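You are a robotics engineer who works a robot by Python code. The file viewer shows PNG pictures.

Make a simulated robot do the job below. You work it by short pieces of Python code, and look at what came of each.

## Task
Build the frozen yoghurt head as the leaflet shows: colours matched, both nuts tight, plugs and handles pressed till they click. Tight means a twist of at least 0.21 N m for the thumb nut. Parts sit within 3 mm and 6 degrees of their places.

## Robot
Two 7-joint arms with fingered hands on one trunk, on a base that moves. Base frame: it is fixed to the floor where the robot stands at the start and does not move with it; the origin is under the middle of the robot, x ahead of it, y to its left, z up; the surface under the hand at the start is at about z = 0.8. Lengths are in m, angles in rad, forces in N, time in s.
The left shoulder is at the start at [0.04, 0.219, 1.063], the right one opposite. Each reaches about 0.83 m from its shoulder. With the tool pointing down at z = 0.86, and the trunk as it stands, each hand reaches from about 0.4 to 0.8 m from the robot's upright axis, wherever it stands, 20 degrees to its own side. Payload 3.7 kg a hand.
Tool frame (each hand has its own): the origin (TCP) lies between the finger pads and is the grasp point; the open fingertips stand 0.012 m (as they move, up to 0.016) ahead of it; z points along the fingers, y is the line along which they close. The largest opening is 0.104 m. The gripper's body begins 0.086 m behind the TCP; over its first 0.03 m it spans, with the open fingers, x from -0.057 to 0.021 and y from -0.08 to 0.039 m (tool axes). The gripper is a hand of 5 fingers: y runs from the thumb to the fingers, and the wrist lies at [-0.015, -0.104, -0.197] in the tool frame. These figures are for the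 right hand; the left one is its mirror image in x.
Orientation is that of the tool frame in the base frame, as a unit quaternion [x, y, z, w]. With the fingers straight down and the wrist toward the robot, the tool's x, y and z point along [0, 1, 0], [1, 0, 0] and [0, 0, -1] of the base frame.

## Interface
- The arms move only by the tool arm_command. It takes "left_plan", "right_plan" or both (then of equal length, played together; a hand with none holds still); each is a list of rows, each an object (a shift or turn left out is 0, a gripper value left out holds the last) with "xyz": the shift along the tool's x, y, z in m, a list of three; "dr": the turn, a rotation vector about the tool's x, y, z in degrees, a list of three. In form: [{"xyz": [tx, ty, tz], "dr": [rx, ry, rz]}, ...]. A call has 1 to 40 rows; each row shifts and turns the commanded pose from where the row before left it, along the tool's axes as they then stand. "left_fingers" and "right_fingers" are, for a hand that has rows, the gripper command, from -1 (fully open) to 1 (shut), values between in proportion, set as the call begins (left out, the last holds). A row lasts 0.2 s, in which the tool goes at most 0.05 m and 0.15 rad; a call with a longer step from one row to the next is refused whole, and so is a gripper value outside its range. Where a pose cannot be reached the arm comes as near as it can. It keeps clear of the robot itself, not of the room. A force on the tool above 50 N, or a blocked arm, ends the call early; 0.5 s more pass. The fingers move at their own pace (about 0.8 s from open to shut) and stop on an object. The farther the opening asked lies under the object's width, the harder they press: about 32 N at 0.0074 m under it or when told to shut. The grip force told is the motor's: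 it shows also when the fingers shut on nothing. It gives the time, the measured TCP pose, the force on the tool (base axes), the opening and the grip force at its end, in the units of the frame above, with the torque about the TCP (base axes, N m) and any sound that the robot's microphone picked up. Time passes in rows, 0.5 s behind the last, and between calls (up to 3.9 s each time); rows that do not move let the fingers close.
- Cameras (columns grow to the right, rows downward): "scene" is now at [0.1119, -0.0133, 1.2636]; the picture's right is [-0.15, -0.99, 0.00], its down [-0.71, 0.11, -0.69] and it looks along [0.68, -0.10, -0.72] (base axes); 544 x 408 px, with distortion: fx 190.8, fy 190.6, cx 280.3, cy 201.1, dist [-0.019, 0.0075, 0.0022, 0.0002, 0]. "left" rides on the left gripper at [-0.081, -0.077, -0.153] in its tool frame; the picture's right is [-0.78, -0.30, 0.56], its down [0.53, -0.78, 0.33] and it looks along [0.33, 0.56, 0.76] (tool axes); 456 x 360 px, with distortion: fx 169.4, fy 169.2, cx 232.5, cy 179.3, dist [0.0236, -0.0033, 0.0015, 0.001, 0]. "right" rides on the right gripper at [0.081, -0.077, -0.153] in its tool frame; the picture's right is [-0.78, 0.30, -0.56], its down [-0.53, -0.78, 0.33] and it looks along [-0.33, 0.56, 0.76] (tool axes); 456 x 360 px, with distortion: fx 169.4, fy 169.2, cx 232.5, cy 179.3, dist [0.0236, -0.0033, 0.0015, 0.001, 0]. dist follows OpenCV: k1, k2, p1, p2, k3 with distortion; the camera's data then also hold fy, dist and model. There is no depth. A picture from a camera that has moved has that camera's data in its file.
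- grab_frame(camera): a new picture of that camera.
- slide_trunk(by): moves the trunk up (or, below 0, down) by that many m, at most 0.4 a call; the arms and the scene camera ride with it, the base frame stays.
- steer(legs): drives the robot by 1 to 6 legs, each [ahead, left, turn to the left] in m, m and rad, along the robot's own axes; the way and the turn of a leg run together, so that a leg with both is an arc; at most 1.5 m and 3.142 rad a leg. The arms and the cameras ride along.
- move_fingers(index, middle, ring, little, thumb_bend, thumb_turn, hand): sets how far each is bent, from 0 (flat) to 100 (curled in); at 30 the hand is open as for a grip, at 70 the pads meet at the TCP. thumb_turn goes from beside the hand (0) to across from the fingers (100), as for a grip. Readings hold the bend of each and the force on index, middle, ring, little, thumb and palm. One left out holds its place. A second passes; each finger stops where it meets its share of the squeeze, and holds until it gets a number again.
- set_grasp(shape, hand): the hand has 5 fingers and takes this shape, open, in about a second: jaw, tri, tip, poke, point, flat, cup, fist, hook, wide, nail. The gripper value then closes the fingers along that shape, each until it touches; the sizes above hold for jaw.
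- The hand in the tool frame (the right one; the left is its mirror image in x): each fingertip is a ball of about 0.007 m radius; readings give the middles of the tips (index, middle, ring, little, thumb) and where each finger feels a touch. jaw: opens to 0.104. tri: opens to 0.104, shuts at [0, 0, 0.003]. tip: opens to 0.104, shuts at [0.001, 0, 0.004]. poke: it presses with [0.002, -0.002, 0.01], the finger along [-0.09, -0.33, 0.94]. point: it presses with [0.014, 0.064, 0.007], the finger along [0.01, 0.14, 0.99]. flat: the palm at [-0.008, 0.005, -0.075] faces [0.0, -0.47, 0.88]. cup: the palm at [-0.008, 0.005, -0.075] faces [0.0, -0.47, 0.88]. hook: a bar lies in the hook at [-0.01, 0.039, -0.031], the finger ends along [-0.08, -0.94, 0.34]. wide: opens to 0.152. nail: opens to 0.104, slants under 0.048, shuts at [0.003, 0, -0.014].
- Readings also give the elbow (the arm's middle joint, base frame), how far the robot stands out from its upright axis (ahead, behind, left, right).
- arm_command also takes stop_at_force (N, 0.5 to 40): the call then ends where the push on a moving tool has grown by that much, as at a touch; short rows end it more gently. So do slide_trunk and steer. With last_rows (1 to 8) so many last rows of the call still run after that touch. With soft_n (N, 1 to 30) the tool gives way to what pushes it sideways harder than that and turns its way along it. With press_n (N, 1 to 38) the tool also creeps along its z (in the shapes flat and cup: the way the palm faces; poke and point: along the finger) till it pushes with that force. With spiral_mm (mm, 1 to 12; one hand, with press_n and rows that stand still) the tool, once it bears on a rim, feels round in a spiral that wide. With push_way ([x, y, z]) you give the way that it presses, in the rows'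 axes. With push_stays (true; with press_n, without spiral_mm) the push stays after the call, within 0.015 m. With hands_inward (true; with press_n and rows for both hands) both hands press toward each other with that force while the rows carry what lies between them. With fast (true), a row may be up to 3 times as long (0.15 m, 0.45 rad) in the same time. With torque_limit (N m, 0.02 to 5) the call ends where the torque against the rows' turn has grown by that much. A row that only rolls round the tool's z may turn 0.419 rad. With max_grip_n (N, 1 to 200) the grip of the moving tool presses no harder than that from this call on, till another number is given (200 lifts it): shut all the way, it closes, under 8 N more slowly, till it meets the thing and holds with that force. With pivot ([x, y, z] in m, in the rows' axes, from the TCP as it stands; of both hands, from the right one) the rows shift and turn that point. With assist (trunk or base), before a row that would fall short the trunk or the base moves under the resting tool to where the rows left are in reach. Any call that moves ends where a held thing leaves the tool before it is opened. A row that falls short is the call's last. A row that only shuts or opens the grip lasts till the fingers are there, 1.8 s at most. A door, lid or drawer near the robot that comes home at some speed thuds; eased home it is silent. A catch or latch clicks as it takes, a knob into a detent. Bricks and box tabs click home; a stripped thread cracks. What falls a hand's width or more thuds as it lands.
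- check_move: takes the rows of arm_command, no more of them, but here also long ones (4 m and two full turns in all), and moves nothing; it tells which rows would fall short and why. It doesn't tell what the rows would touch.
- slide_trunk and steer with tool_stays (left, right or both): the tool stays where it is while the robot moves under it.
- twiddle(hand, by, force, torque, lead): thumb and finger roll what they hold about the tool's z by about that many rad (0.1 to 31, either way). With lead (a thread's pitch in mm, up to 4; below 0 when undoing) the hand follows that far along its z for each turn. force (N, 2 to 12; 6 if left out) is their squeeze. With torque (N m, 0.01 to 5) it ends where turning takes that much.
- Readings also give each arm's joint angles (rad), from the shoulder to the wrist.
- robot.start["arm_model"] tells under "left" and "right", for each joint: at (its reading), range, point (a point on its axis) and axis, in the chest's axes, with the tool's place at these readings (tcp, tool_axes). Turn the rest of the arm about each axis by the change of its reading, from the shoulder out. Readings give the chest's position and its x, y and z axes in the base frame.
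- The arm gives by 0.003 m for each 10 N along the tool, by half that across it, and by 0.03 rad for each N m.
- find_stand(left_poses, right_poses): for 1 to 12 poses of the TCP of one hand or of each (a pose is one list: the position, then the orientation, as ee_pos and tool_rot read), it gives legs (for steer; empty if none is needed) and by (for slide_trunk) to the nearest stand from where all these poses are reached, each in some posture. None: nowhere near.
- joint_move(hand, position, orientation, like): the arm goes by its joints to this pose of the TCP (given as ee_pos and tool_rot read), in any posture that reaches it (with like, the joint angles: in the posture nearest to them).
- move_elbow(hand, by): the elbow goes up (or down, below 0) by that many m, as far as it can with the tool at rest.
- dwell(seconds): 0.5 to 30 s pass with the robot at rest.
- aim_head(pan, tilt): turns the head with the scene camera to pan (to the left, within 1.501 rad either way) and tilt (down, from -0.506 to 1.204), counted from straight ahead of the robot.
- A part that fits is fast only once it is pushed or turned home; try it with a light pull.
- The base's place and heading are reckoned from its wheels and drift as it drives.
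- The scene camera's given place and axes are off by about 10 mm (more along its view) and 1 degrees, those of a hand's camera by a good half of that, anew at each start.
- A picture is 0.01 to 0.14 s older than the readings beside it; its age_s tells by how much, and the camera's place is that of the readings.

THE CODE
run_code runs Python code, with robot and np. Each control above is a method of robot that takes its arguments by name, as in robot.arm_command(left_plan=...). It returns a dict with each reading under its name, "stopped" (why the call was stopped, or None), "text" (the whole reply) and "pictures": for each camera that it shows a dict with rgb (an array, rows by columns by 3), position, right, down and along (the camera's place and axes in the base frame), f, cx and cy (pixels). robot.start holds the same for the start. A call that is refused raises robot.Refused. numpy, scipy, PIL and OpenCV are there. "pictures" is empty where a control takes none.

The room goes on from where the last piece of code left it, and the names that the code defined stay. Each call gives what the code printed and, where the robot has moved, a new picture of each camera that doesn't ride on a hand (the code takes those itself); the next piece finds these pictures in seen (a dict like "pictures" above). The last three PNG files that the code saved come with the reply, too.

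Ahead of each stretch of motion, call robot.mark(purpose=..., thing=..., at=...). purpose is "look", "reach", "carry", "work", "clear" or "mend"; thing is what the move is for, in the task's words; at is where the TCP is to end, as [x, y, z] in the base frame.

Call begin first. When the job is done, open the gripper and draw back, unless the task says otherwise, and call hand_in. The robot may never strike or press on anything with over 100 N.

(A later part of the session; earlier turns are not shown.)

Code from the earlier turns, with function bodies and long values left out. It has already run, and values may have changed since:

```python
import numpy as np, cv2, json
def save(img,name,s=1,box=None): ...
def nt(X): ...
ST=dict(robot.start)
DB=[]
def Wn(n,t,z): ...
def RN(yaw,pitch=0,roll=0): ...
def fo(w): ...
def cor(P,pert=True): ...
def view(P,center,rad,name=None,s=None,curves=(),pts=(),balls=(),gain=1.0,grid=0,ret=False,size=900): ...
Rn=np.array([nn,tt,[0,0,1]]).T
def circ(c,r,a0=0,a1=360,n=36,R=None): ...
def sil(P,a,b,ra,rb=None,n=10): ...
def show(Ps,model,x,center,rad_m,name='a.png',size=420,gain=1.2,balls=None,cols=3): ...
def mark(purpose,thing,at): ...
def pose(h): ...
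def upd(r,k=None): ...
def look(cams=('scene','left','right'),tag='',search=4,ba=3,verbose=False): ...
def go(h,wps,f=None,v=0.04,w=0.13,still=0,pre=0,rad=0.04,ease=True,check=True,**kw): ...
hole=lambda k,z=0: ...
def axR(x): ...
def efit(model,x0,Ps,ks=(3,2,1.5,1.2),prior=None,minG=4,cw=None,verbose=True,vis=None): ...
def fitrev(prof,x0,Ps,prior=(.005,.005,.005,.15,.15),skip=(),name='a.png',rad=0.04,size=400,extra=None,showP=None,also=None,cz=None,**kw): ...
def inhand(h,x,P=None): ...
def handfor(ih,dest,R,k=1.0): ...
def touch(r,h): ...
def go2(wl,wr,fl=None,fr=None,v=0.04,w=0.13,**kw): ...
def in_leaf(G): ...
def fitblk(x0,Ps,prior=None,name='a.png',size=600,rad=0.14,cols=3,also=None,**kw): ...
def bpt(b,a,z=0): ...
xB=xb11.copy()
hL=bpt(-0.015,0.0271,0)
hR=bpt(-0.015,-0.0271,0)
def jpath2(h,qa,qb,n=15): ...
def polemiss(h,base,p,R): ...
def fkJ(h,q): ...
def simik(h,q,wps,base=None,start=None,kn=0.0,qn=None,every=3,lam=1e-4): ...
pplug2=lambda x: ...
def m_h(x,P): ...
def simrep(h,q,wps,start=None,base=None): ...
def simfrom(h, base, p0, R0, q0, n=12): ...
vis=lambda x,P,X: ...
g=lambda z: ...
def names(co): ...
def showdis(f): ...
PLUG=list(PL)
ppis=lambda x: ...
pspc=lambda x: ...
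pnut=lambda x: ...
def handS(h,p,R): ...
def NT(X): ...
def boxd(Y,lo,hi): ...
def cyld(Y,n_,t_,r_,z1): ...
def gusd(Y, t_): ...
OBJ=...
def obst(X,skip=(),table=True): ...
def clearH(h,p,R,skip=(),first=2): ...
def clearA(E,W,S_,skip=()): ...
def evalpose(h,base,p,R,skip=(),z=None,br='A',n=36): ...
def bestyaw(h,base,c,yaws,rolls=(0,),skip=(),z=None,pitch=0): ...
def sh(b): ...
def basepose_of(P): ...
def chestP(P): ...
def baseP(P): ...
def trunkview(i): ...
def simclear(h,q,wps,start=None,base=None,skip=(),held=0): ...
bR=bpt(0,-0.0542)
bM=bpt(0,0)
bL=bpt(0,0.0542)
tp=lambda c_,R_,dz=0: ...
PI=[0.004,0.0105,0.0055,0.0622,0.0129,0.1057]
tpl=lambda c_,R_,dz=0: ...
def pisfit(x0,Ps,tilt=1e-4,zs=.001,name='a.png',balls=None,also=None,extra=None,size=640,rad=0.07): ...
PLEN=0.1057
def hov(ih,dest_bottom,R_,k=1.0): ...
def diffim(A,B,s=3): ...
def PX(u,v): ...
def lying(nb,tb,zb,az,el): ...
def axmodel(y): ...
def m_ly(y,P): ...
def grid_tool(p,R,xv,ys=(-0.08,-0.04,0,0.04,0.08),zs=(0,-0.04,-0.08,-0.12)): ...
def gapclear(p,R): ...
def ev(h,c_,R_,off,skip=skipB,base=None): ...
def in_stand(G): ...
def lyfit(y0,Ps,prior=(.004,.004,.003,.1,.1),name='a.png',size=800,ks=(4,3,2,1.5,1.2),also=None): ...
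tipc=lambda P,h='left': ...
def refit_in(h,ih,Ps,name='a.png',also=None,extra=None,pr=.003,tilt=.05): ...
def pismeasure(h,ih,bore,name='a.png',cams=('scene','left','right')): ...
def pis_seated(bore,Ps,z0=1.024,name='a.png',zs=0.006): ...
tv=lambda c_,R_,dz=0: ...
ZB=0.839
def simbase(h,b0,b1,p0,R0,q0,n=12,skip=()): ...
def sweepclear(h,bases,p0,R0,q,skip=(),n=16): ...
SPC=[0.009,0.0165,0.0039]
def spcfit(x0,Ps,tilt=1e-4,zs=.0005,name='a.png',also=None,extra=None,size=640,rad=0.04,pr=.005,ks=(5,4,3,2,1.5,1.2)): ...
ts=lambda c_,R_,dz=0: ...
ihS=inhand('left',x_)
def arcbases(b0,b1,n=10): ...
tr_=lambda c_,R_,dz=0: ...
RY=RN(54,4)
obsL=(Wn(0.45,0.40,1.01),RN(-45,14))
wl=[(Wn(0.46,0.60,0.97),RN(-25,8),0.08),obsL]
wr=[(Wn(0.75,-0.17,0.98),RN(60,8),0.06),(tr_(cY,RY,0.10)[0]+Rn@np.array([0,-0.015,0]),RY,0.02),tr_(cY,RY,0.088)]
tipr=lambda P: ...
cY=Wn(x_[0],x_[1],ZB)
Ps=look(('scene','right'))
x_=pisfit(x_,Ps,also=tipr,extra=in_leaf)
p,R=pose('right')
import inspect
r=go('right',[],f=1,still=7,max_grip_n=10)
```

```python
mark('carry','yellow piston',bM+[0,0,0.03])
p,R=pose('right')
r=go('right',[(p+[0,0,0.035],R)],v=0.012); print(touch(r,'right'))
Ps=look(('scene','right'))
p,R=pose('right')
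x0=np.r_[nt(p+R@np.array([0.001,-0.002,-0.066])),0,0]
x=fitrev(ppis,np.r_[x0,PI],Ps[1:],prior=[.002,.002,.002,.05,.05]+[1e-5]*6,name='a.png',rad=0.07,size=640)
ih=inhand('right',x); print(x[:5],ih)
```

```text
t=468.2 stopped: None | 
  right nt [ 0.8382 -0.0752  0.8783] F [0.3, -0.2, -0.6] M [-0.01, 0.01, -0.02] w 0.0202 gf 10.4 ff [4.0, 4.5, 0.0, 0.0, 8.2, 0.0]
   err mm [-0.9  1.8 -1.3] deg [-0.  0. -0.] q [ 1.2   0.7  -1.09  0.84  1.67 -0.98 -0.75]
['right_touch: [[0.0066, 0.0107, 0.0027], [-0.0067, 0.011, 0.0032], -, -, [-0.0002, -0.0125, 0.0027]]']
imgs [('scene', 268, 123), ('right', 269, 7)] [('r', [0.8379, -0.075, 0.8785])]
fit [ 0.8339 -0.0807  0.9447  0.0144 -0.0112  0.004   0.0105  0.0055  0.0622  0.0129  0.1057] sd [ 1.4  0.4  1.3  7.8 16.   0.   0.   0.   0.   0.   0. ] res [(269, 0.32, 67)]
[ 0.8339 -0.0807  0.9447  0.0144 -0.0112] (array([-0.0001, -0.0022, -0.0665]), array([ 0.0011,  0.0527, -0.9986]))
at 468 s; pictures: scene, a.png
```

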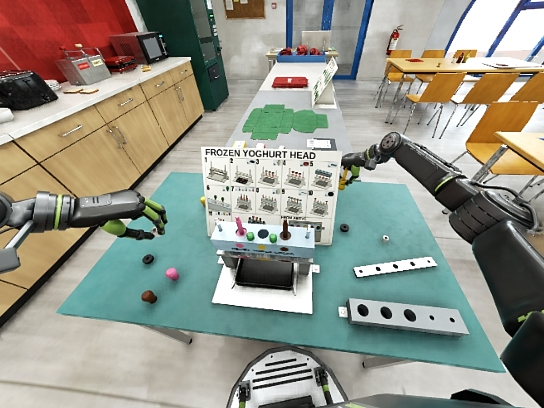

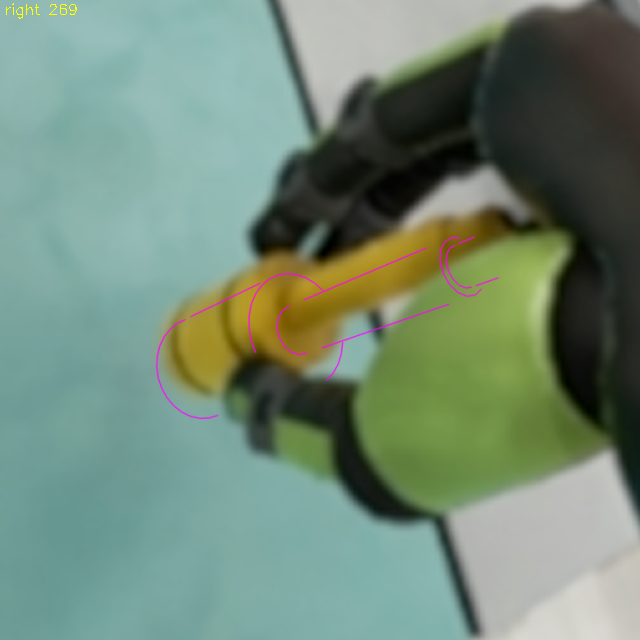

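```python
P=Ps[1]; Q=cor(P); p,R=pose('right')
print(R.T@(Q['position']-p), R.T@Q['along'])
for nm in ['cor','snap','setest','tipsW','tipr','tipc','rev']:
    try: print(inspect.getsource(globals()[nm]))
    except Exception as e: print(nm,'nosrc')
print([k for k in P.keys()])
for i in range(255,270):
    if DB[i]['cam']=='right': print(i,DB[i].get('tag'))
tips=[p+R@np.array(a) for a in ST['right_fingertips']]
view(P,p,60,'a.png',balls=[(tips[i],0.007) for i in (0,1,4)])
```

```text
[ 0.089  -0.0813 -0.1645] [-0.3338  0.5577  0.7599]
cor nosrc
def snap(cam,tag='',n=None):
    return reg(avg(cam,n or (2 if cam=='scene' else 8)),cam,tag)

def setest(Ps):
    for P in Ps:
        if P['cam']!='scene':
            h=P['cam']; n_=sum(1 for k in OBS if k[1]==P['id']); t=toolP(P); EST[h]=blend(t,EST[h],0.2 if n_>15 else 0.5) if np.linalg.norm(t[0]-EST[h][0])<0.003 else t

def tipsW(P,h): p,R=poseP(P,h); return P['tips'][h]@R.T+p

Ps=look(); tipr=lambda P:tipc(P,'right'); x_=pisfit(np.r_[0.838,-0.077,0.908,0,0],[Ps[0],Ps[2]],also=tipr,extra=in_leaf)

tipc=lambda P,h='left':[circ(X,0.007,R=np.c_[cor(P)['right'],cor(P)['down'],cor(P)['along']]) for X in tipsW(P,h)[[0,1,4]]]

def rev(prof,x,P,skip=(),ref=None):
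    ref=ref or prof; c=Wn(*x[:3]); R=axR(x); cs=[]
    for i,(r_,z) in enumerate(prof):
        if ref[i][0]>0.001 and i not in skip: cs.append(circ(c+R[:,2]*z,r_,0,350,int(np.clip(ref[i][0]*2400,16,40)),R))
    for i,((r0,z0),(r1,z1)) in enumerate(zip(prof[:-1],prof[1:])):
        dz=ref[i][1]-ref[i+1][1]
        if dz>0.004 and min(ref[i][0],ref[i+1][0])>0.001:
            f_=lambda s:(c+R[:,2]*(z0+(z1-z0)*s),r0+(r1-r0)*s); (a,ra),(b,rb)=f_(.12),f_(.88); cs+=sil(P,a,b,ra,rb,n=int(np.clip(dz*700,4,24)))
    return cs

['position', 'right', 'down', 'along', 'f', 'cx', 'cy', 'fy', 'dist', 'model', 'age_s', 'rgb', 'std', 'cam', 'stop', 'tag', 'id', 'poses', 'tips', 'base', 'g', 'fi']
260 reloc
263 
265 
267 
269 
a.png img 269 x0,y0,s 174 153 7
at 468 s; pictures: a.png
```

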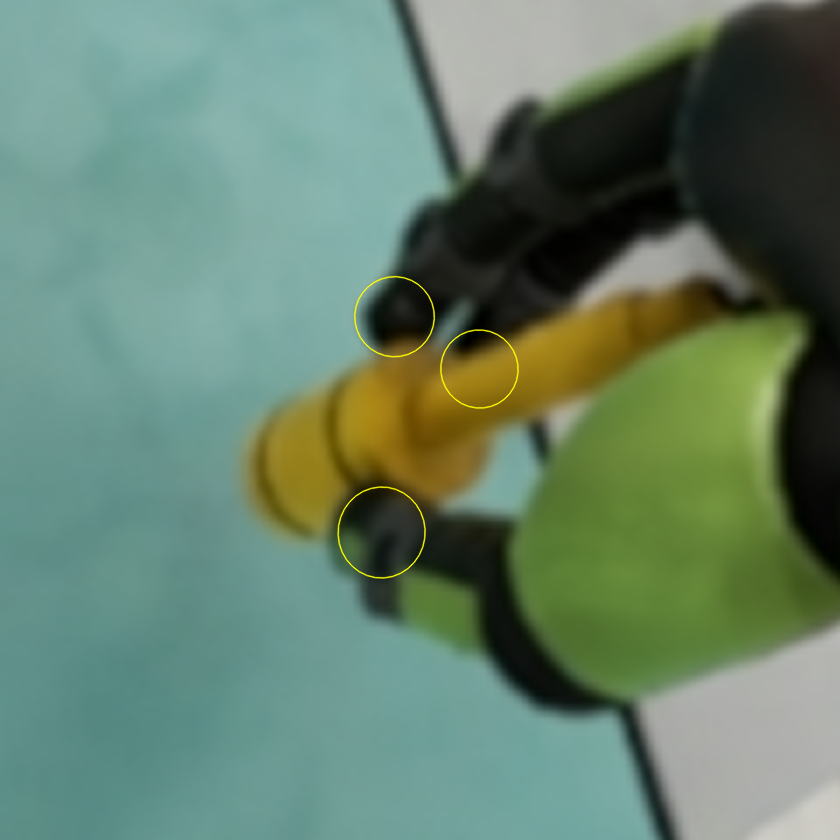

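```python
x0=np.r_[nt(p+R@np.array([0.0,-0.001,0.0036])+[0,0,0.0696]),0,0]
x=fitrev(ppis,np.r_[x0,PI],Ps[1:],prior=[.002,.002,.002,.05,.05]+[1e-5]*6,name='a.png',rad=0.07,size=640,ks=(5,4,3,2,1.5,1.2))
ih=inhand('right',x); print(x[:5],ih, ih[0]-ih[1]*0.0696)
```

```text
fit [ 0.8353 -0.0749  0.9436  0.0064 -0.0438  0.004   0.0105  0.0055  0.0622  0.0129  0.1057] sd [1.2 0.3 1.  3.4 8.4 0.  0.  0.  0.  0.  0. ] res [(269, 0.37, 141)]
[ 0.8353 -0.0749  0.9436  0.0064 -0.0438] (array([ 0.0022,  0.0032, -0.065 ]), array([ 0.032 ,  0.04  , -0.9987])) [-0.0001  0.0004  0.0045]
at 468 s; pictures: a.png
```

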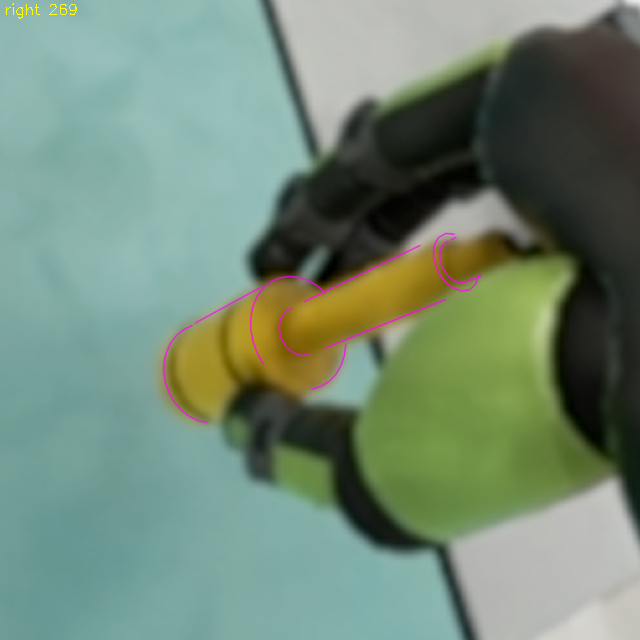

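```python
print(np.round(xB,4)); print(nt(bL),nt(bM),nt(bR))
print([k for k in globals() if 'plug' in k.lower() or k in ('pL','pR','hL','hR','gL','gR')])
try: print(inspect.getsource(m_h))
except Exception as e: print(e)
q0=np.array(ST['right_joint angles'])
RM=RN(35,4)
wps=[(Wn(0.81,-0.14,0.93),RY),(Wn(0.66,-0.15,1.0),RY),(Wn(0.57,-0.02,1.10),RN(45,4)),hov(ih,bM+[0,0,0.085],RM)+(0.02,),hov(ih,bM+[0,0,0.008],RM)]
simclear('right',q0,wps,skip=('yellowP',))
print([np.round(nt(w_[0]),3) for w_ in wps])
view(seen['scene'] if False else DB[268],bM,40,'a.png')
```

```text
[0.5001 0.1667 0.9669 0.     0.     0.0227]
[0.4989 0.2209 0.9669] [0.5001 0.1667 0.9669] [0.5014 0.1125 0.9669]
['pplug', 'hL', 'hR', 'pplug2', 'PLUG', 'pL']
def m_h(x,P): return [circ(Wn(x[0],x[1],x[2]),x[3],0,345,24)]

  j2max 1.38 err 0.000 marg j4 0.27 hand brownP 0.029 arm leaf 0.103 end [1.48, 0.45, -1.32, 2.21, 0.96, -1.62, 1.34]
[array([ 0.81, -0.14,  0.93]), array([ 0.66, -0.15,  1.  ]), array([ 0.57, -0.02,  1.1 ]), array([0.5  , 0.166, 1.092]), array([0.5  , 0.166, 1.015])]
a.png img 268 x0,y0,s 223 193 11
at 468 s; pictures: a.png
```

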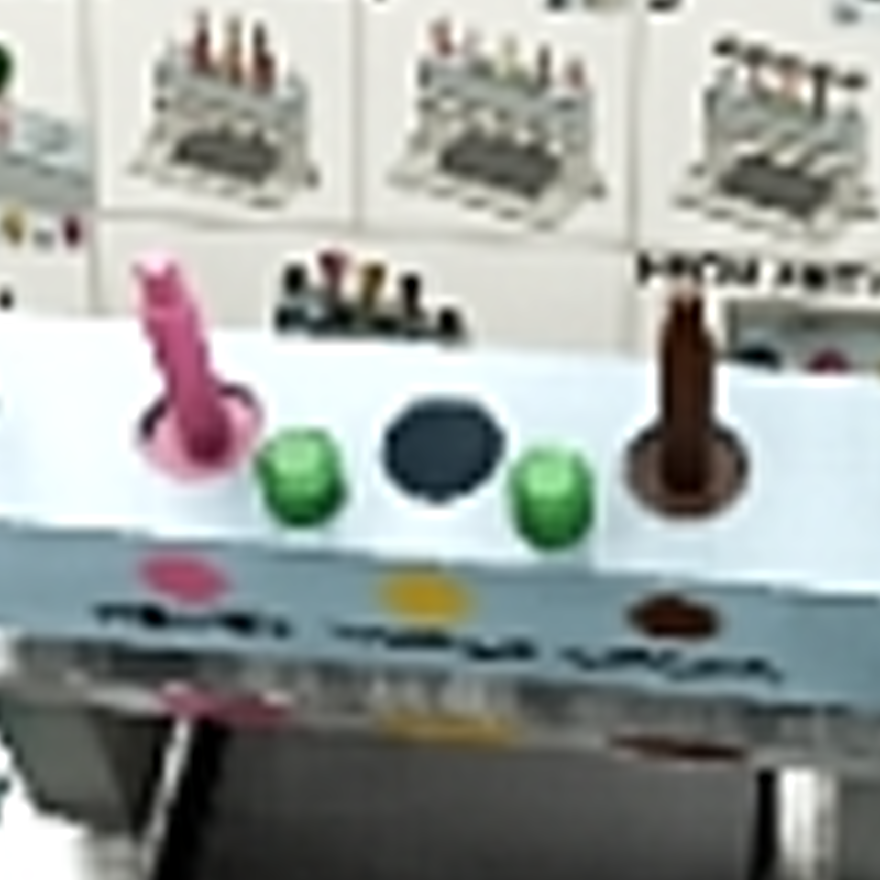

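```python
print(nt(hL),nt(hR),PLUG)
for yaw in (10,18,25,35):
    RM=RN(yaw,4)
    wps=[(Wn(0.81,-0.14,0.93),RY),(Wn(0.66,-0.15,1.0),RY),(Wn(0.57,-0.02,1.10),RN(45,4)),hov(ih,bM+[0,0,0.085],RM)+(0.02,),hov(ih,bM+[0,0,-0.02],RM)]
    print(yaw,end=''); simclear('right',q0,wps,skip=('yellowP',))
    p_,R_=wps[-1]
    for ty in(-0.0193,-0.025):
        T=nt(p_+R_@np.array([0,ty,0.003])); print('     thumb',np.round(T,4),[round(float(np.hypot(max(0,np.linalg.norm(T[:2]-nt(h_)[:2])-0.009),max(0,T[2]-0.983))-0.007),4) for h_ in (hL,hR)])
```

```text
[0.4845 0.1935 0.9669] [0.4858 0.1393 0.9669] [0.004, 0.0295, 0.0015, 0.0317]
10  j2max 1.38 err 0.000 marg j6 0.03 hand brownP 0.008 arm leaf 0.103 end [1.5, 0.29, -1.46, 2.16, 0.89, -1.88, 1.82]
     thumb [0.4807 0.1634 0.9837] [0.0144, 0.0086]
     thumb [0.4751 0.1624 0.9834] [0.0165, 0.0094]
18  j2max 1.38 err 0.000 marg j6 0.12 hand brownP 0.012 arm leaf 0.103 end [1.48, 0.35, -1.44, 2.19, 0.87, -1.79, 1.68]
     thumb [0.4814 0.1607 0.9837] [0.017, 0.0059]
     thumb [0.4759 0.1589 0.9834] [0.0196, 0.006]
25  j2max 1.38 err 0.000 marg j6 0.20 hand brownP 0.015 arm leaf 0.103 end [1.46, 0.39, -1.42, 2.21, 0.86, -1.7, 1.55]
     thumb [0.4822 0.1584 0.9837] [0.0191, 0.0035]
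     thumb [0.4771 0.156  0.9834] [0.0222, 0.0029]
35  j2max 1.38 err 0.000 marg j4 0.27 hand brownP 0.015 arm leaf 0.103 end [1.43, 0.46, -1.38, 2.22, 0.88, -1.58, 1.35]
     thumb [0.484  0.1555 0.9837] [0.022, 0.0003]
     thumb [0.4793 0.1522 0.9834] [0.0256, -0.0015]
at 468 s; pictures: none, as the robot has not moved
```

```python
RM=RN(22,4)
wps=[(Wn(0.81,-0.14,0.93),RY),(Wn(0.66,-0.15,1.0),RY),(Wn(0.57,-0.02,1.10),RN(45,4)),hov(ih,bM+[0,0,0.085],RM)+(0.02,),hov(ih,bM+[0,0,0.009],RM)]
r=go('right',wps,v=0.032); print(touch(r,'right'))
x,bo,ih2=pismeasure('right',ih,bM); print(ih2)
```

```text
t=473.9 stopped: None | 
  right nt [0.4994 0.1665 1.0158] F [-0.4, 0.4, -1.1] M [-0.02, -0.03, 0.01] w 0.02 gf 9.5 ff [4.1, 4.8, 0.0, 0.1, 8.2, 0.0]
   err mm [-0.5  0.  -1.2] deg [-0.1  0.   0. ] q [ 1.65  0.4  -1.48  2.21  1.01 -1.67  1.67]
['right_touch: [[0.0076, 0.0122, 0.0031], [-0.006, 0.011, 0.0035], -, -, [0.0002, -0.0128, 0.0028]]']
imgs [('scene', 270, 47), ('left', 271, 79), ('right', 272, 74)] [('l', [0.4485, 0.4012, 1.0109]), ('r', [0.4988, 0.1655, 1.0154])]
fit [0.4993 0.1653 1.0797 0.0068 0.018  0.004  0.0105 0.0055 0.0622 0.0129 0.1057] sd [0.3 0.2 0.2 3.6 4.1 0.  0.  0.  0.  0.  0. ] res [(270, 0.27, 17), (271, 0.2, 155), (272, 0.33, 141)]
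fit [ 0.4998  0.1676  0.9666 -0.001   0.      0.0206] sd [0.1 0.1 0.1 1.2 1.6 1. ] res [(270, 0.21, 251), (271, 0.18, 267), (272, 0.25, 205)]
bottom - bore mm [-2.4 -1.5  7.4] tilt [0.0068 0.018 ]
(array([ 0.0016,  0.0029, -0.0642]), array([ 0.0185,  0.0521, -0.9985]))
at 474 s; pictures: scene, a.png
```

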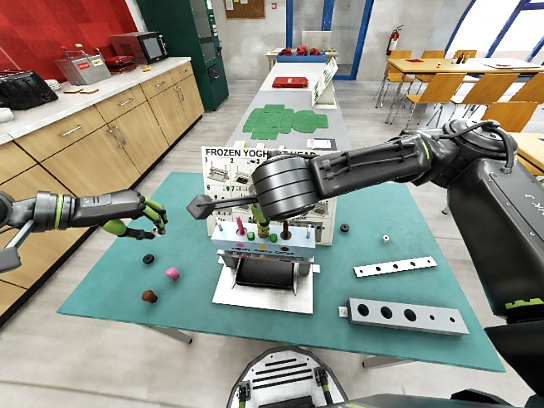

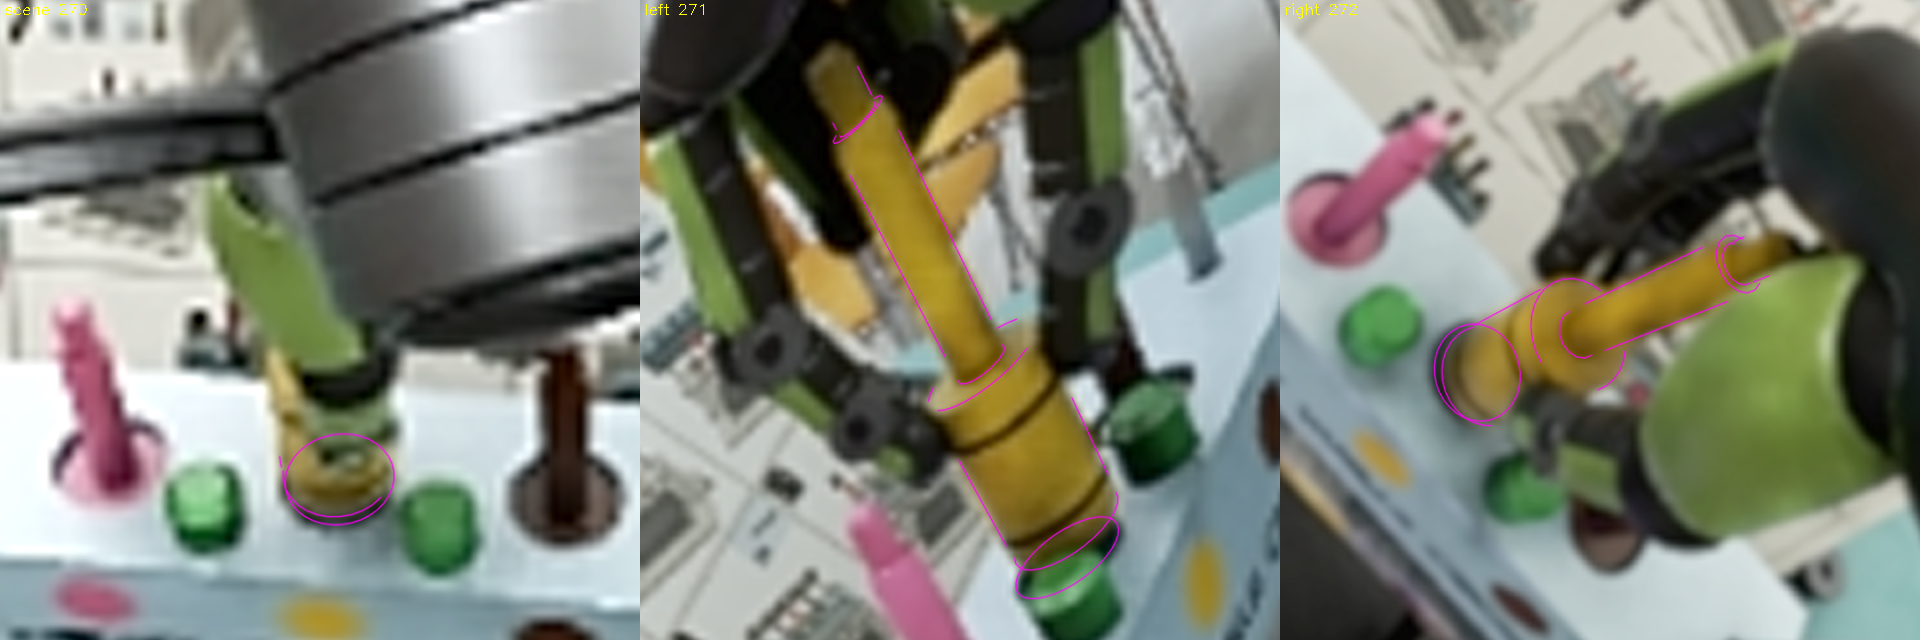

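```python
ih=ih2; R=pose('right')[1]
r=go('right',[hov(ih,bo+[0,0,0.003],R)+(0.001,),hov(ih,bo+[0,0,-0.019],R)],v=0.003,stop_at_force=3); print(touch(r,'right'))
p,R=pose('right'); print('bottom z rel',nt(p+R@(ih[0]-ih[1]*PLEN))-nt(bo))
```

```text
t=476.4 stopped: None | 
  right nt [0.5008 0.1664 0.9891] F [-2.3, 0.5, -0.1] M [0.01, 0.02, 0.01] w 0.0194 gf 10.0 ff [4.1, 4.3, 0.0, 0.0, 9.1, 0.0]
   err mm [ 0.8 -2.   0.2] deg [-0.1  0.1  0. ] q [ 1.62  0.39 -1.56  2.21  0.93 -1.64  1.69]
['right_touch: [[0.0069, 0.0106, 0.0026], [-0.007, 0.0111, 0.003], -, -, [0.0002, -0.014, 0.0028]]']
bottom z rel [ 0.0004 -0.001  -0.0189]
at 477 s; pictures: scene
```

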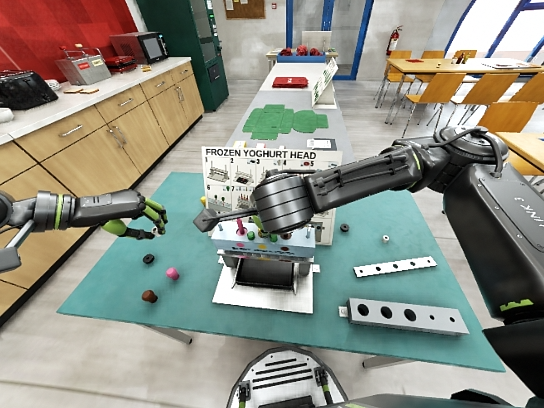

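```python
mark('clear','yellow piston',pose('right')[0])
r=go('right',[],f=fo(0.034),still=4); print(touch(r,'right'))
Ps=look(); x=pis_seated(bM,Ps)
```

```text
t=478.1 stopped: None | 
  right nt [0.5014 0.1664 0.9895] F [0.4, 0.4, 0.5] M [0.0, 0.03, 0.02] w 0.0345 gf 0.2 ff [0.0, 0.1, 0.1, 0.0, 0.0, 0.1]
[]
imgs [('scene', 273, 60), ('left', 274, 77), ('right', 275, 77)] [('l', [0.4485, 0.4014, 1.0108]), ('r', [0.5025, 0.1658, 0.9898])]
fit [ 0.4994  0.1667  1.0252 -0.0089  0.0013  0.004   0.0105  0.0055  0.0622  0.0129  0.1057] sd [0.3 0.2 0.3 8.4 9.9 0.  0.  0.  0.  0.  0. ] res [(273, None, 0), (274, 0.2, 101), (275, 0.28, 97)]
at 478 s; pictures: scene, a.png
```

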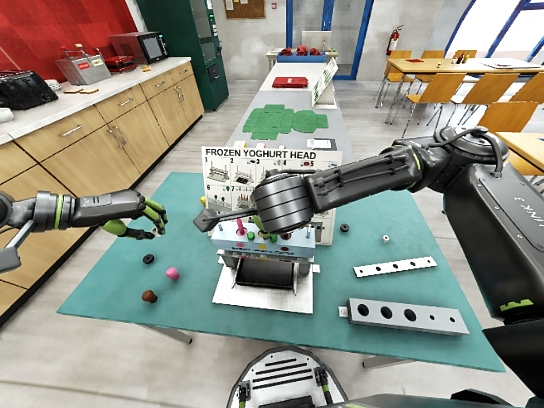

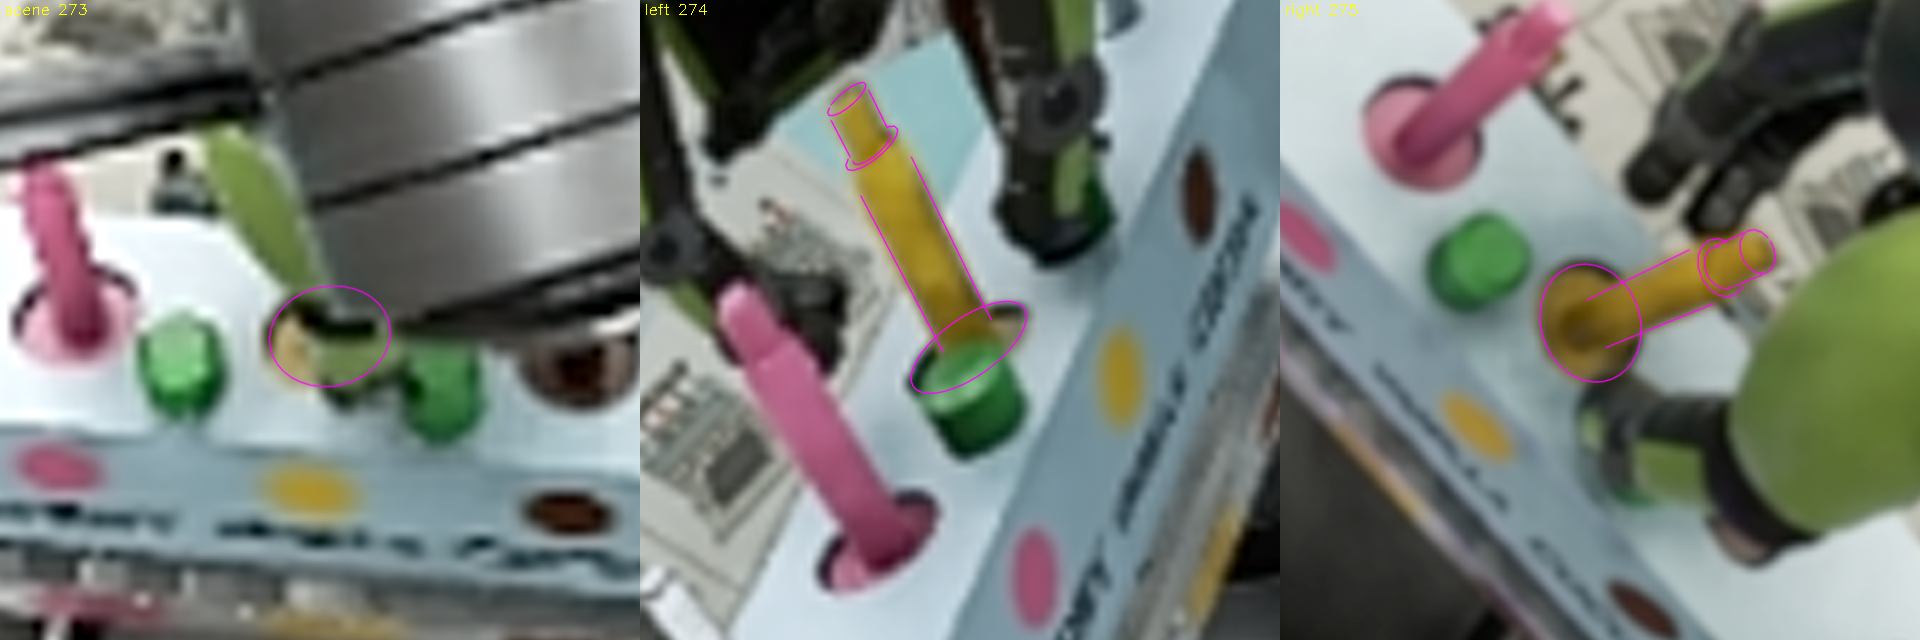

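```python
OBJ['yellowP']=(0.5001,0.1667,0.006,1.025)
print(ihS, ST['left_fingertips'], ST['left_finger forces'], ST['left_grip_width'])
sL=Wn(0.498,0.2745,1.013); sR=Wn(0.503,0.058,1.013)
print(nt(bpt(0,0.1084)),nt(bpt(0,-0.1084)),nt(hole(2)),nt(hole(-2)))
ql=np.array(ST['left_joint angles']); qr=np.array(ST['right_joint angles'])
for yaw in (-10,-25,-40):
    R_=RN(yaw,3)
    wl=[handfor(ihS,sL+[0,0,0.0165+0.02],R_)+(0.015,),handfor(ihS,Wn(0.498,0.2745,0.985),R_)]
    print(yaw,end=''); simclear('left',ql,wl,skip=('studL',))
p,R=pose('right')
for tgt,Rt in [((0.52,0.04,1.08),RN(55,12)),((0.54,0.06,1.07),RN(70,14)),((0.56,0.03,1.06),RN(80,14))]:
    wr=[(p+[0,0,0.065],R,0.02),(Wn(*tgt),Rt)]
    print(tgt,end=''); simclear('right',qr,wr,skip=('yellowP',))
    cam=Wn(*tgt)+Rt@np.array([0.089,-0.0813,-0.1645]); d=sL-cam; print('    cam',np.round(nt(cam),3),'dist',np.linalg.norm(d),'off-axis',np.degrees(np.arccos(d@Rt@np.array([-0.33,0.56,0.76])/np.linalg.norm(d))))
```

```text
(array([ 0.0019, -0.0005, -0.0041]), array([ 0.0428,  0.0691, -0.9967])) [[-0.0094, 0.0093, 0.0042], [0.0087, 0.0113, 0.0027], [0.0248, -0.0035, -0.0643], [0.0375, -0.005, -0.0703], [-0.0004, -0.0147, 0.0026]] [1.0, 3.5, 0.0, 0.0, 4.0, 0.0] 0.0105
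[0.4977 0.2751 0.9669] [0.5026 0.0584 0.9669] [0.4979 0.2745 0.8999] [0.503  0.0581 0.8999]
-10  j2max 1.40 err 0.000 marg j4 0.22 hand blk 0.025 arm pinkP 0.148 end [1.17, 0.8, -1.1, 2.3, 0.88, -1.47, 0.88]
-25  j2max 1.40 err 0.000 marg j4 0.27 hand blk 0.025 arm pinkP 0.155 end [1.14, 0.87, -1.05, 2.25, 1.05, -1.29, 0.56]
-40  j2max 1.40 err 0.000 marg j4 0.35 hand pinkP 0.020 arm pinkP 0.161 end [1.12, 0.9, -1.02, 2.16, 1.27, -1.19, 0.19]
(0.52, 0.04, 1.08)  j2max 1.12 err 0.000 marg j4 0.10 hand brownP 0.016 arm studR 0.127 end [1.63, 1.12, -1.26, 2.4, 1.35, -1.1, 0.69]
    cam [ 0.382 -0.002  1.224] dist 0.36677238304335696 off-axis 29.804384293358904
(0.54, 0.06, 1.07)  j2max 1.10 err 0.000 marg j4 0.20 hand brownP 0.016 arm studR 0.127 end [1.56, 1.1, -1.28, 2.24, 1.54, -0.92, 0.25]
    cam [ 0.416 -0.021  1.21 ] dist 0.3645794925903449 off-axis 23.972445309758825
(0.56, 0.03, 1.06)  j2max 1.16 err 0.000 marg j4 0.22 hand brownP 0.016 arm studR 0.127 end [1.49, 1.16, -1.25, 2.09, 1.85, -0.92, -0.24]
    cam [ 0.452 -0.071  1.2  ] dist 0.39591831120594484 off-axis 24.12907274299128
at 478 s; pictures: none, as the robot has not moved
```

```python
CAMP={'right':np.array([0.089,-0.0813,-0.1645])}
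Qr=cor(DB[275]); pr_,Rr_=pose('right'); CAMR={'right':Rr_.T@np.c_[Qr['right'],Qr['down'],Qr['along']]}; CAMP['right']=Rr_.T@(Qr['position']-pr_)
Ql=cor(DB[274]); pl_,Rl_=pose('left'); CAMR['left']=Rl_.T@np.c_[Ql['right'],Ql['down'],Ql['along']]; CAMP['left']=Rl_.T@(Ql['position']-pl_)
print(CAMP)
def pixat(h,p,R,X):
    c=p+R@CAMP[h]; d=(R@CAMR[h]).T@(X-c); return np.round(np.array([232.5,179.3])+169.4*d[:2]/d[2]),round(float(np.linalg.norm(d)),3)
for tgt,Rt in [((0.52,0.04,1.08),RN(55,12)),((0.54,0.06,1.07),RN(70,14)),((0.56,0.03,1.06),RN(80,14)),((0.53,0.08,1.06),RN(55,20)),((0.53,0.08,1.06),RN(60,25))]:
    print(tgt,pixat('right',Wn(*tgt),Rt,sL))
save(DB[275]['rgb'],'a.png',2)
```

```text
{'right': array([ 0.0885, -0.0809, -0.1642]), 'left': array([-0.0766, -0.0653, -0.1419])}
(0.52, 0.04, 1.08) (array([164., 109.]), 0.366)
(0.54, 0.06, 1.07) (array([184., 120.]), 0.364)
(0.56, 0.03, 1.06) (array([197., 111.]), 0.395)
(0.53, 0.08, 1.06) (array([160., 125.]), 0.327)
(0.53, 0.08, 1.06) (array([165., 134.]), 0.339)
at 478 s; pictures: a.png
```

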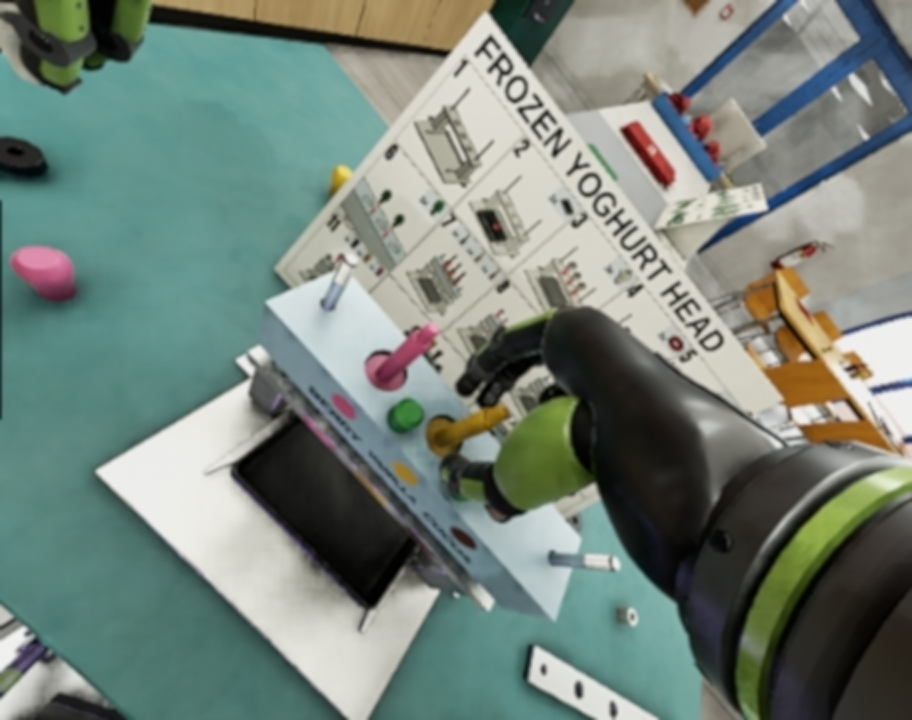

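```python
RL_=RN(-30,3)
mark('carry','left spacer',sL+[0,0,0.015])
p,R=pose('right'); pl,Rl=pose('left')
wr=[(p+[0,0,0.065],R,0.015),(Wn(0.53,0.06,1.07),RN(58,16))]
tg=handfor(ihS,sL+[0,0,0.0165+0.007],RL_)
wl=[(tg[0]+Rn@np.array([-0.01,0.03,0.022]),tg[1],0.02),tg]
simclear('left',ql,wl,skip=('studL',)); simclear('right',qr,wr,skip=('yellowP',))
r=go2(wl,wr,v=0.02,w=0.09)
def spcmeasure(h,ih,stud,name='a.png',cams=('scene','left','right')):
    Ps=look(cams); p,R=pose(h); a_=Rn.T@R@ih[1]; c_=np.cross([0,0,1],a_)
    xb_=fitblk(xB,Ps,prior=[.002,.002,.001,.002,.002,.004],name=None); st=stud+Wn(*xb_[:3])-Wn(*xB[:3])
    x=spcfit(np.r_[nt(p+R@ih[0]),c_[:2]],Ps,tilt=.05,zs=.002,pr=.002,name=name,rad=0.035,also=lambda P:sil(P,st-[0,0,0.044],st,0.0035)+[circ(st,0.003)],ks=(3,2,1.5,1.2,1.2))
    bot=Wn(*x[:3])-axR(x)[:,2]*SPC[1]; print('bottom - stud top mm',np.round((nt(bot)-nt(st))*1000,1),'tilt',x[3:5]); return x,st,inhand(h,x),Ps
x,st,ih2,Ps=spcmeasure('left',ihS,sL); print(ih2)
```

```text
j2max 1.40 err 0.000 marg j4 0.31 hand pinkP 0.041 arm pinkP 0.197 end [1.25, 0.86, -0.98, 2.2, 1.25, -1.35, 0.45]
  j2max 1.11 err 0.000 marg j4 0.12 hand brownP 0.016 arm studR 0.127 end [1.6, 1.11, -1.32, 2.38, 1.25, -0.98, 0.67]
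t=481.6 stopped: None | 
  left nt [0.4981 0.272  1.0318] F [0.0, -0.3, -0.4] M [0.0, 0.04, -0.02] w 0.0105 gf 5.5 ff [1.1, 3.5, 0.0, 0.0, 4.0, 0.0]
  right nt [0.5294 0.06   1.0702] F [0.5, 0.2, 0.8] M [0.01, -0.03, 0.02] w 0.0345 gf 0.0 ff [0.0, 0.0, 0.0, 0.1, 0.0, 0.0]
  q [ 1.27  0.86 -1.    2.2   1.25 -1.34  0.46] [ 1.58  1.12 -1.3   2.4   1.25 -0.98  0.67]
imgs [('scene', 276, 95), ('left', 277, 85), ('right', 278, 92)] [('l', [0.4985, 0.2713, 1.0313]), ('r', [0.5293, 0.0597, 1.0697])]
fit [ 0.5001  0.1674  0.967   0.0006 -0.0002  0.0209] sd [0.1 0.1 0.2 1.4 1.6 0.9] res [(276, 0.22, 274), (277, 0.22, 247), (278, 0.22, 256)]
fit [ 0.4994  0.2731  1.0344  0.0097 -0.0109  0.009   0.0165  0.0039] sd [ 0.4  0.3  0.4 29.6 33.5  0.   0.   0. ] res [(276, 0.11, 36), (277, 0.45, 33), (278, 0.35, 36)]
bottom - stud top mm [ 1.7 -1.9  4.8] tilt [ 0.0097 -0.0109]
(array([ 0.0022,  0.0001, -0.003 ]), array([ 0.0254,  0.0609, -0.9978]))
at 482 s; pictures: scene, a.png
```

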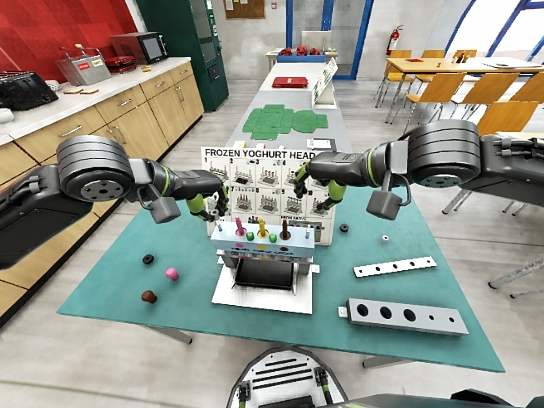

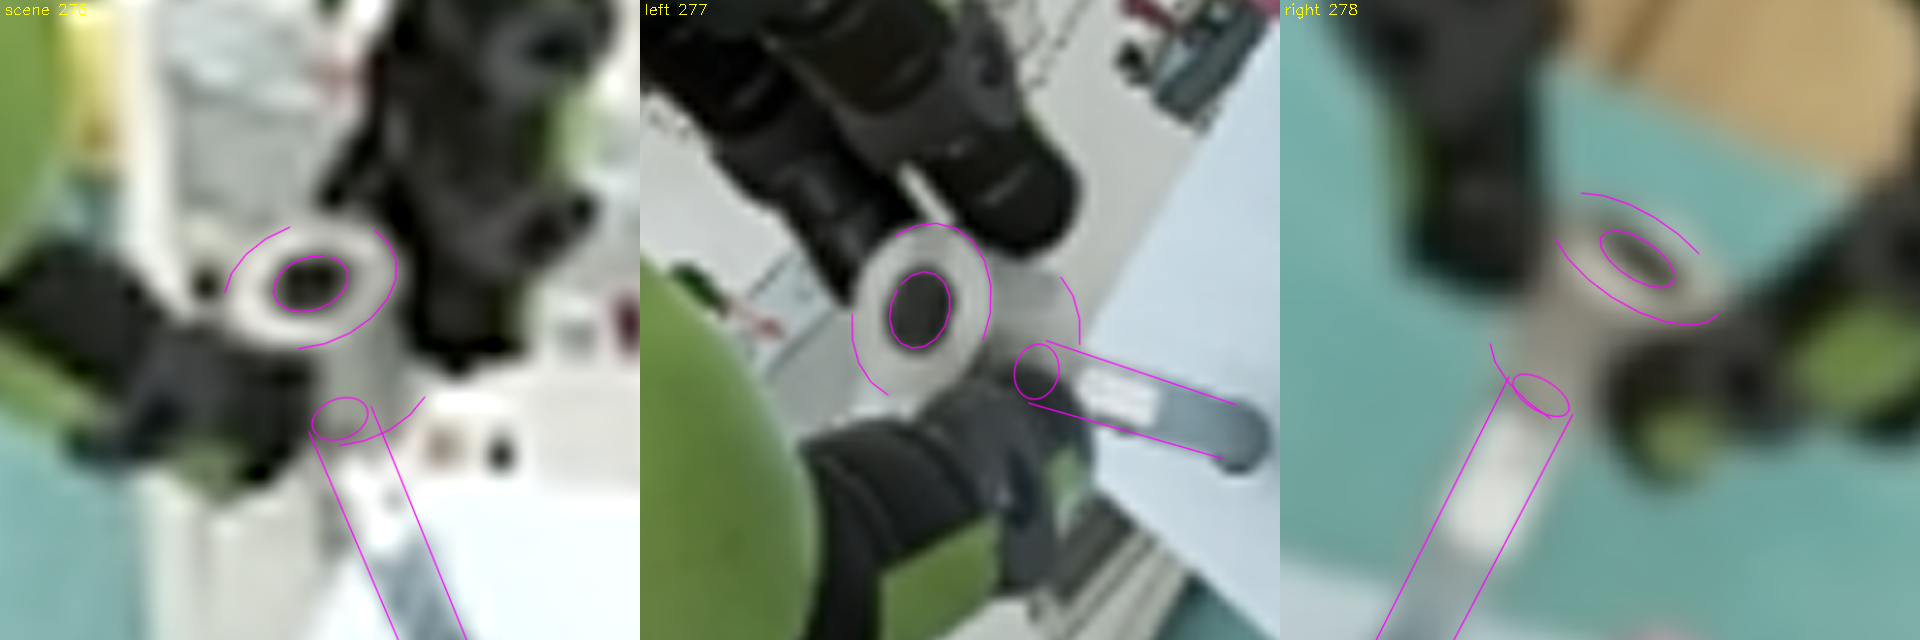

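```python
def m_stud1(x,P): return sil(P,Wn(x[0],x[1],0.970),Wn(x[0],x[1],0.992),x[2],n=16)
xst=efit(m_stud1,np.r_[nt(st)[:2],0.0037],Ps,ks=(3,2,1.5,1.2),prior=[.002,.002,.0005])
show(Ps,lambda x,P:m_stud1(x,P)+sil(P,Wn(x[0],x[1],0.995),Wn(x[0],x[1],1.013),x[2],n=4),xst,Wn(xst[0],xst[1],0.995),0.035,'a.png',size=640)
print(xst, nt(st), x[:3])
```

```text
fit [0.4982 0.2752 0.0038] sd [0.3 0.2 0.1] res [(276, 0.11, 32), (277, 0.13, 32), (278, 0.19, 31)]
[0.4982 0.2752 0.0038] [0.4979 0.2752 1.0131] [0.4994 0.2731 1.0344]
at 482 s; pictures: a.png
```

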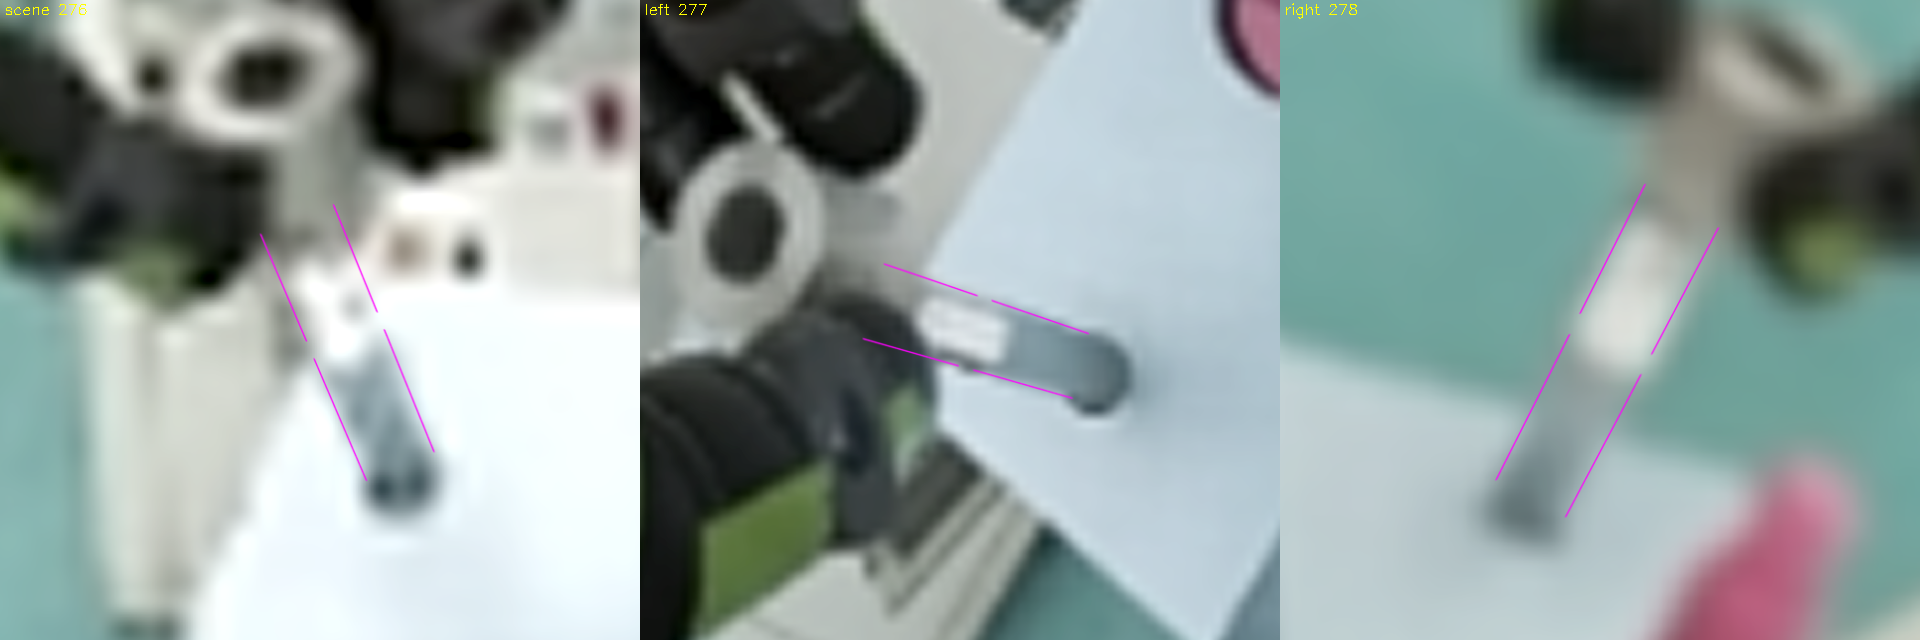

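```python
p,R=pose('left'); d=Rn@np.array([-0.0014,0.0019,0])
r=go('left',[(p+d+[0,0,-0.002],R,0.001),(p+d+[0,0,-0.047],R)],v=0.004,stop_at_force=2.5); print(touch(r,'left'))
p,R=pose('left'); print('spacer bottom',nt(p+R@(ih2[0]-ih2[1]*SPC[1])))
```

```text
t=483.8 stopped: stopped in row 8 (left hand): the force on the tool changed by as much as was asked; the commanded pose now lies on the row's line, as far along as the tool got | 
  left nt [0.4977 0.2738 1.0087] F [-1.5, -0.3, 0.4] M [-0.01, 0.02, -0.02] w 0.011 gf 6.2 ff [1.5, 3.9, 0.0, 0.0, 5.3, 0.0]
   err mm [ 0.6  0.6 24.4] deg [ 0.1  0.3 -0.1] q [ 1.22  0.87 -1.02  2.22  1.2  -1.3   0.45]
['left_touch: [[-0.0046, 0.0051, 0.0046], [0.0057, 0.0069, 0.0018], -, -, [0.0, -0.0092, 0.0039]]']
spacer bottom [0.4987 0.2758 0.9953]
at 484 s; pictures: scene
```

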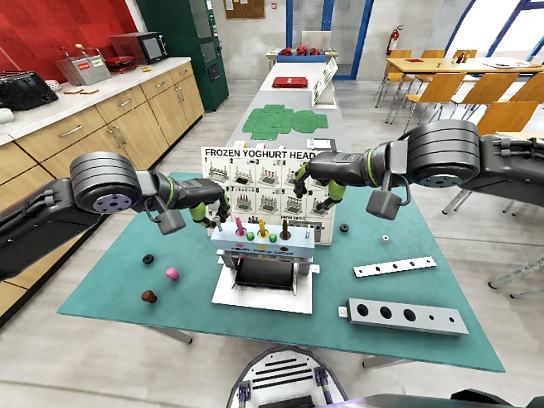

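```python
p,R=pose('left'); d=np.array([-0.0007,-0.0001,0])
r=go('left',[(p+d+[0,0,-0.001],R,0.0005),(p+d+[0,0,-0.026],R)],v=0.004,stop_at_force=3.5); print(touch(r,'left'))
p,R=pose('left'); print('spacer bottom',nt(p+R@(ih2[0]-ih2[1]*SPC[1])))
```

```text
t=484.9 stopped: stopped in row 3 (left hand): the force on the tool changed by as much as was asked; the commanded pose now lies on the row's line, as far along as the tool got | 
  left nt [0.4984 0.2728 1.0077] F [0.0, -0.6, 0.0] M [-0.01, 0.02, 0.02] w 0.011 gf 8.6 ff [2.6, 5.4, 0.0, 0.1, 6.6, 0.1]
   err mm [ 1.3 -0.8 25. ] deg [0. 0. 0.] q [ 1.21  0.87 -1.02  2.22  1.2  -1.29  0.45]
['left_touch: [[-0.004, 0.0048, 0.0038], [0.0061, 0.0072, 0.0029], -, -, [0.0012, -0.0086, 0.0026]]']
spacer bottom [0.4994 0.2748 0.9943]
at 485 s; pictures: scene
```

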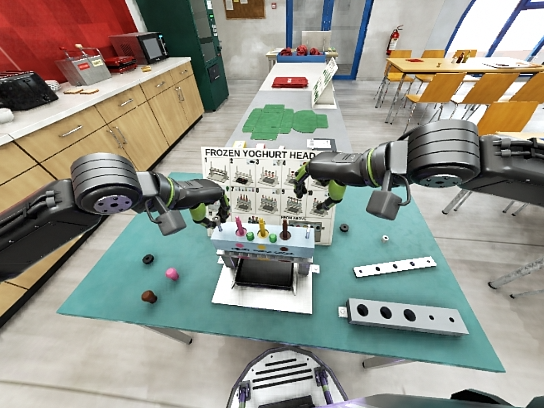

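```python
Ps=look(); p,R=pose('left'); a_=Rn.T@R@ih2[1]; c_=np.cross([0,0,1],a_)
xst=efit(lambda x,P:sil(P,Wn(x[0],x[1],0.970),Wn(x[0],x[1],0.985),x[2],n=12),xst,Ps,ks=(3,2,1.5,1.2),prior=[.001,.001,.0005])
x=spcfit(np.r_[nt(p+R@ih2[0]),c_[:2]],Ps,tilt=.05,zs=.002,pr=.002,name='a.png',rad=0.035,also=lambda P:m_stud1(xst,P),ks=(3,2,1.5,1.2,1.2))
print(nt(Wn(*x[:3])-axR(x)[:,2]*SPC[1]),inhand('left',x))
view(Ps[1],Wn(*x[:3])-[0,0,0.012],30,'b.png')
```

```text
imgs [('scene', 279, 100), ('left', 280, 83), ('right', 281, 96)] [('l', [0.4976, 0.2731, 1.0075]), ('r', [0.5296, 0.0598, 1.0696])]
fit [0.4979 0.275  0.0038] sd [0.3 0.2 0.1] res [(279, 0.03, 24), (280, 0.11, 24), (281, 0.08, 24)]
fit [0.4983 0.275  1.0128 0.0095 0.0057 0.009  0.0165 0.0039] sd [ 0.3  0.2  0.4 26.7 27.   0.   0.   0. ] res [(279, 0.23, 44), (280, 0.37, 44), (281, 0.18, 40)]
[0.4982 0.2752 0.9963] (array([ 0.0022,  0.    , -0.0051]), array([ 0.0334,  0.0742, -0.9967]))
b.png img 280 x0,y0,s 203 187 15
at 485 s; pictures: a.png, b.png
```

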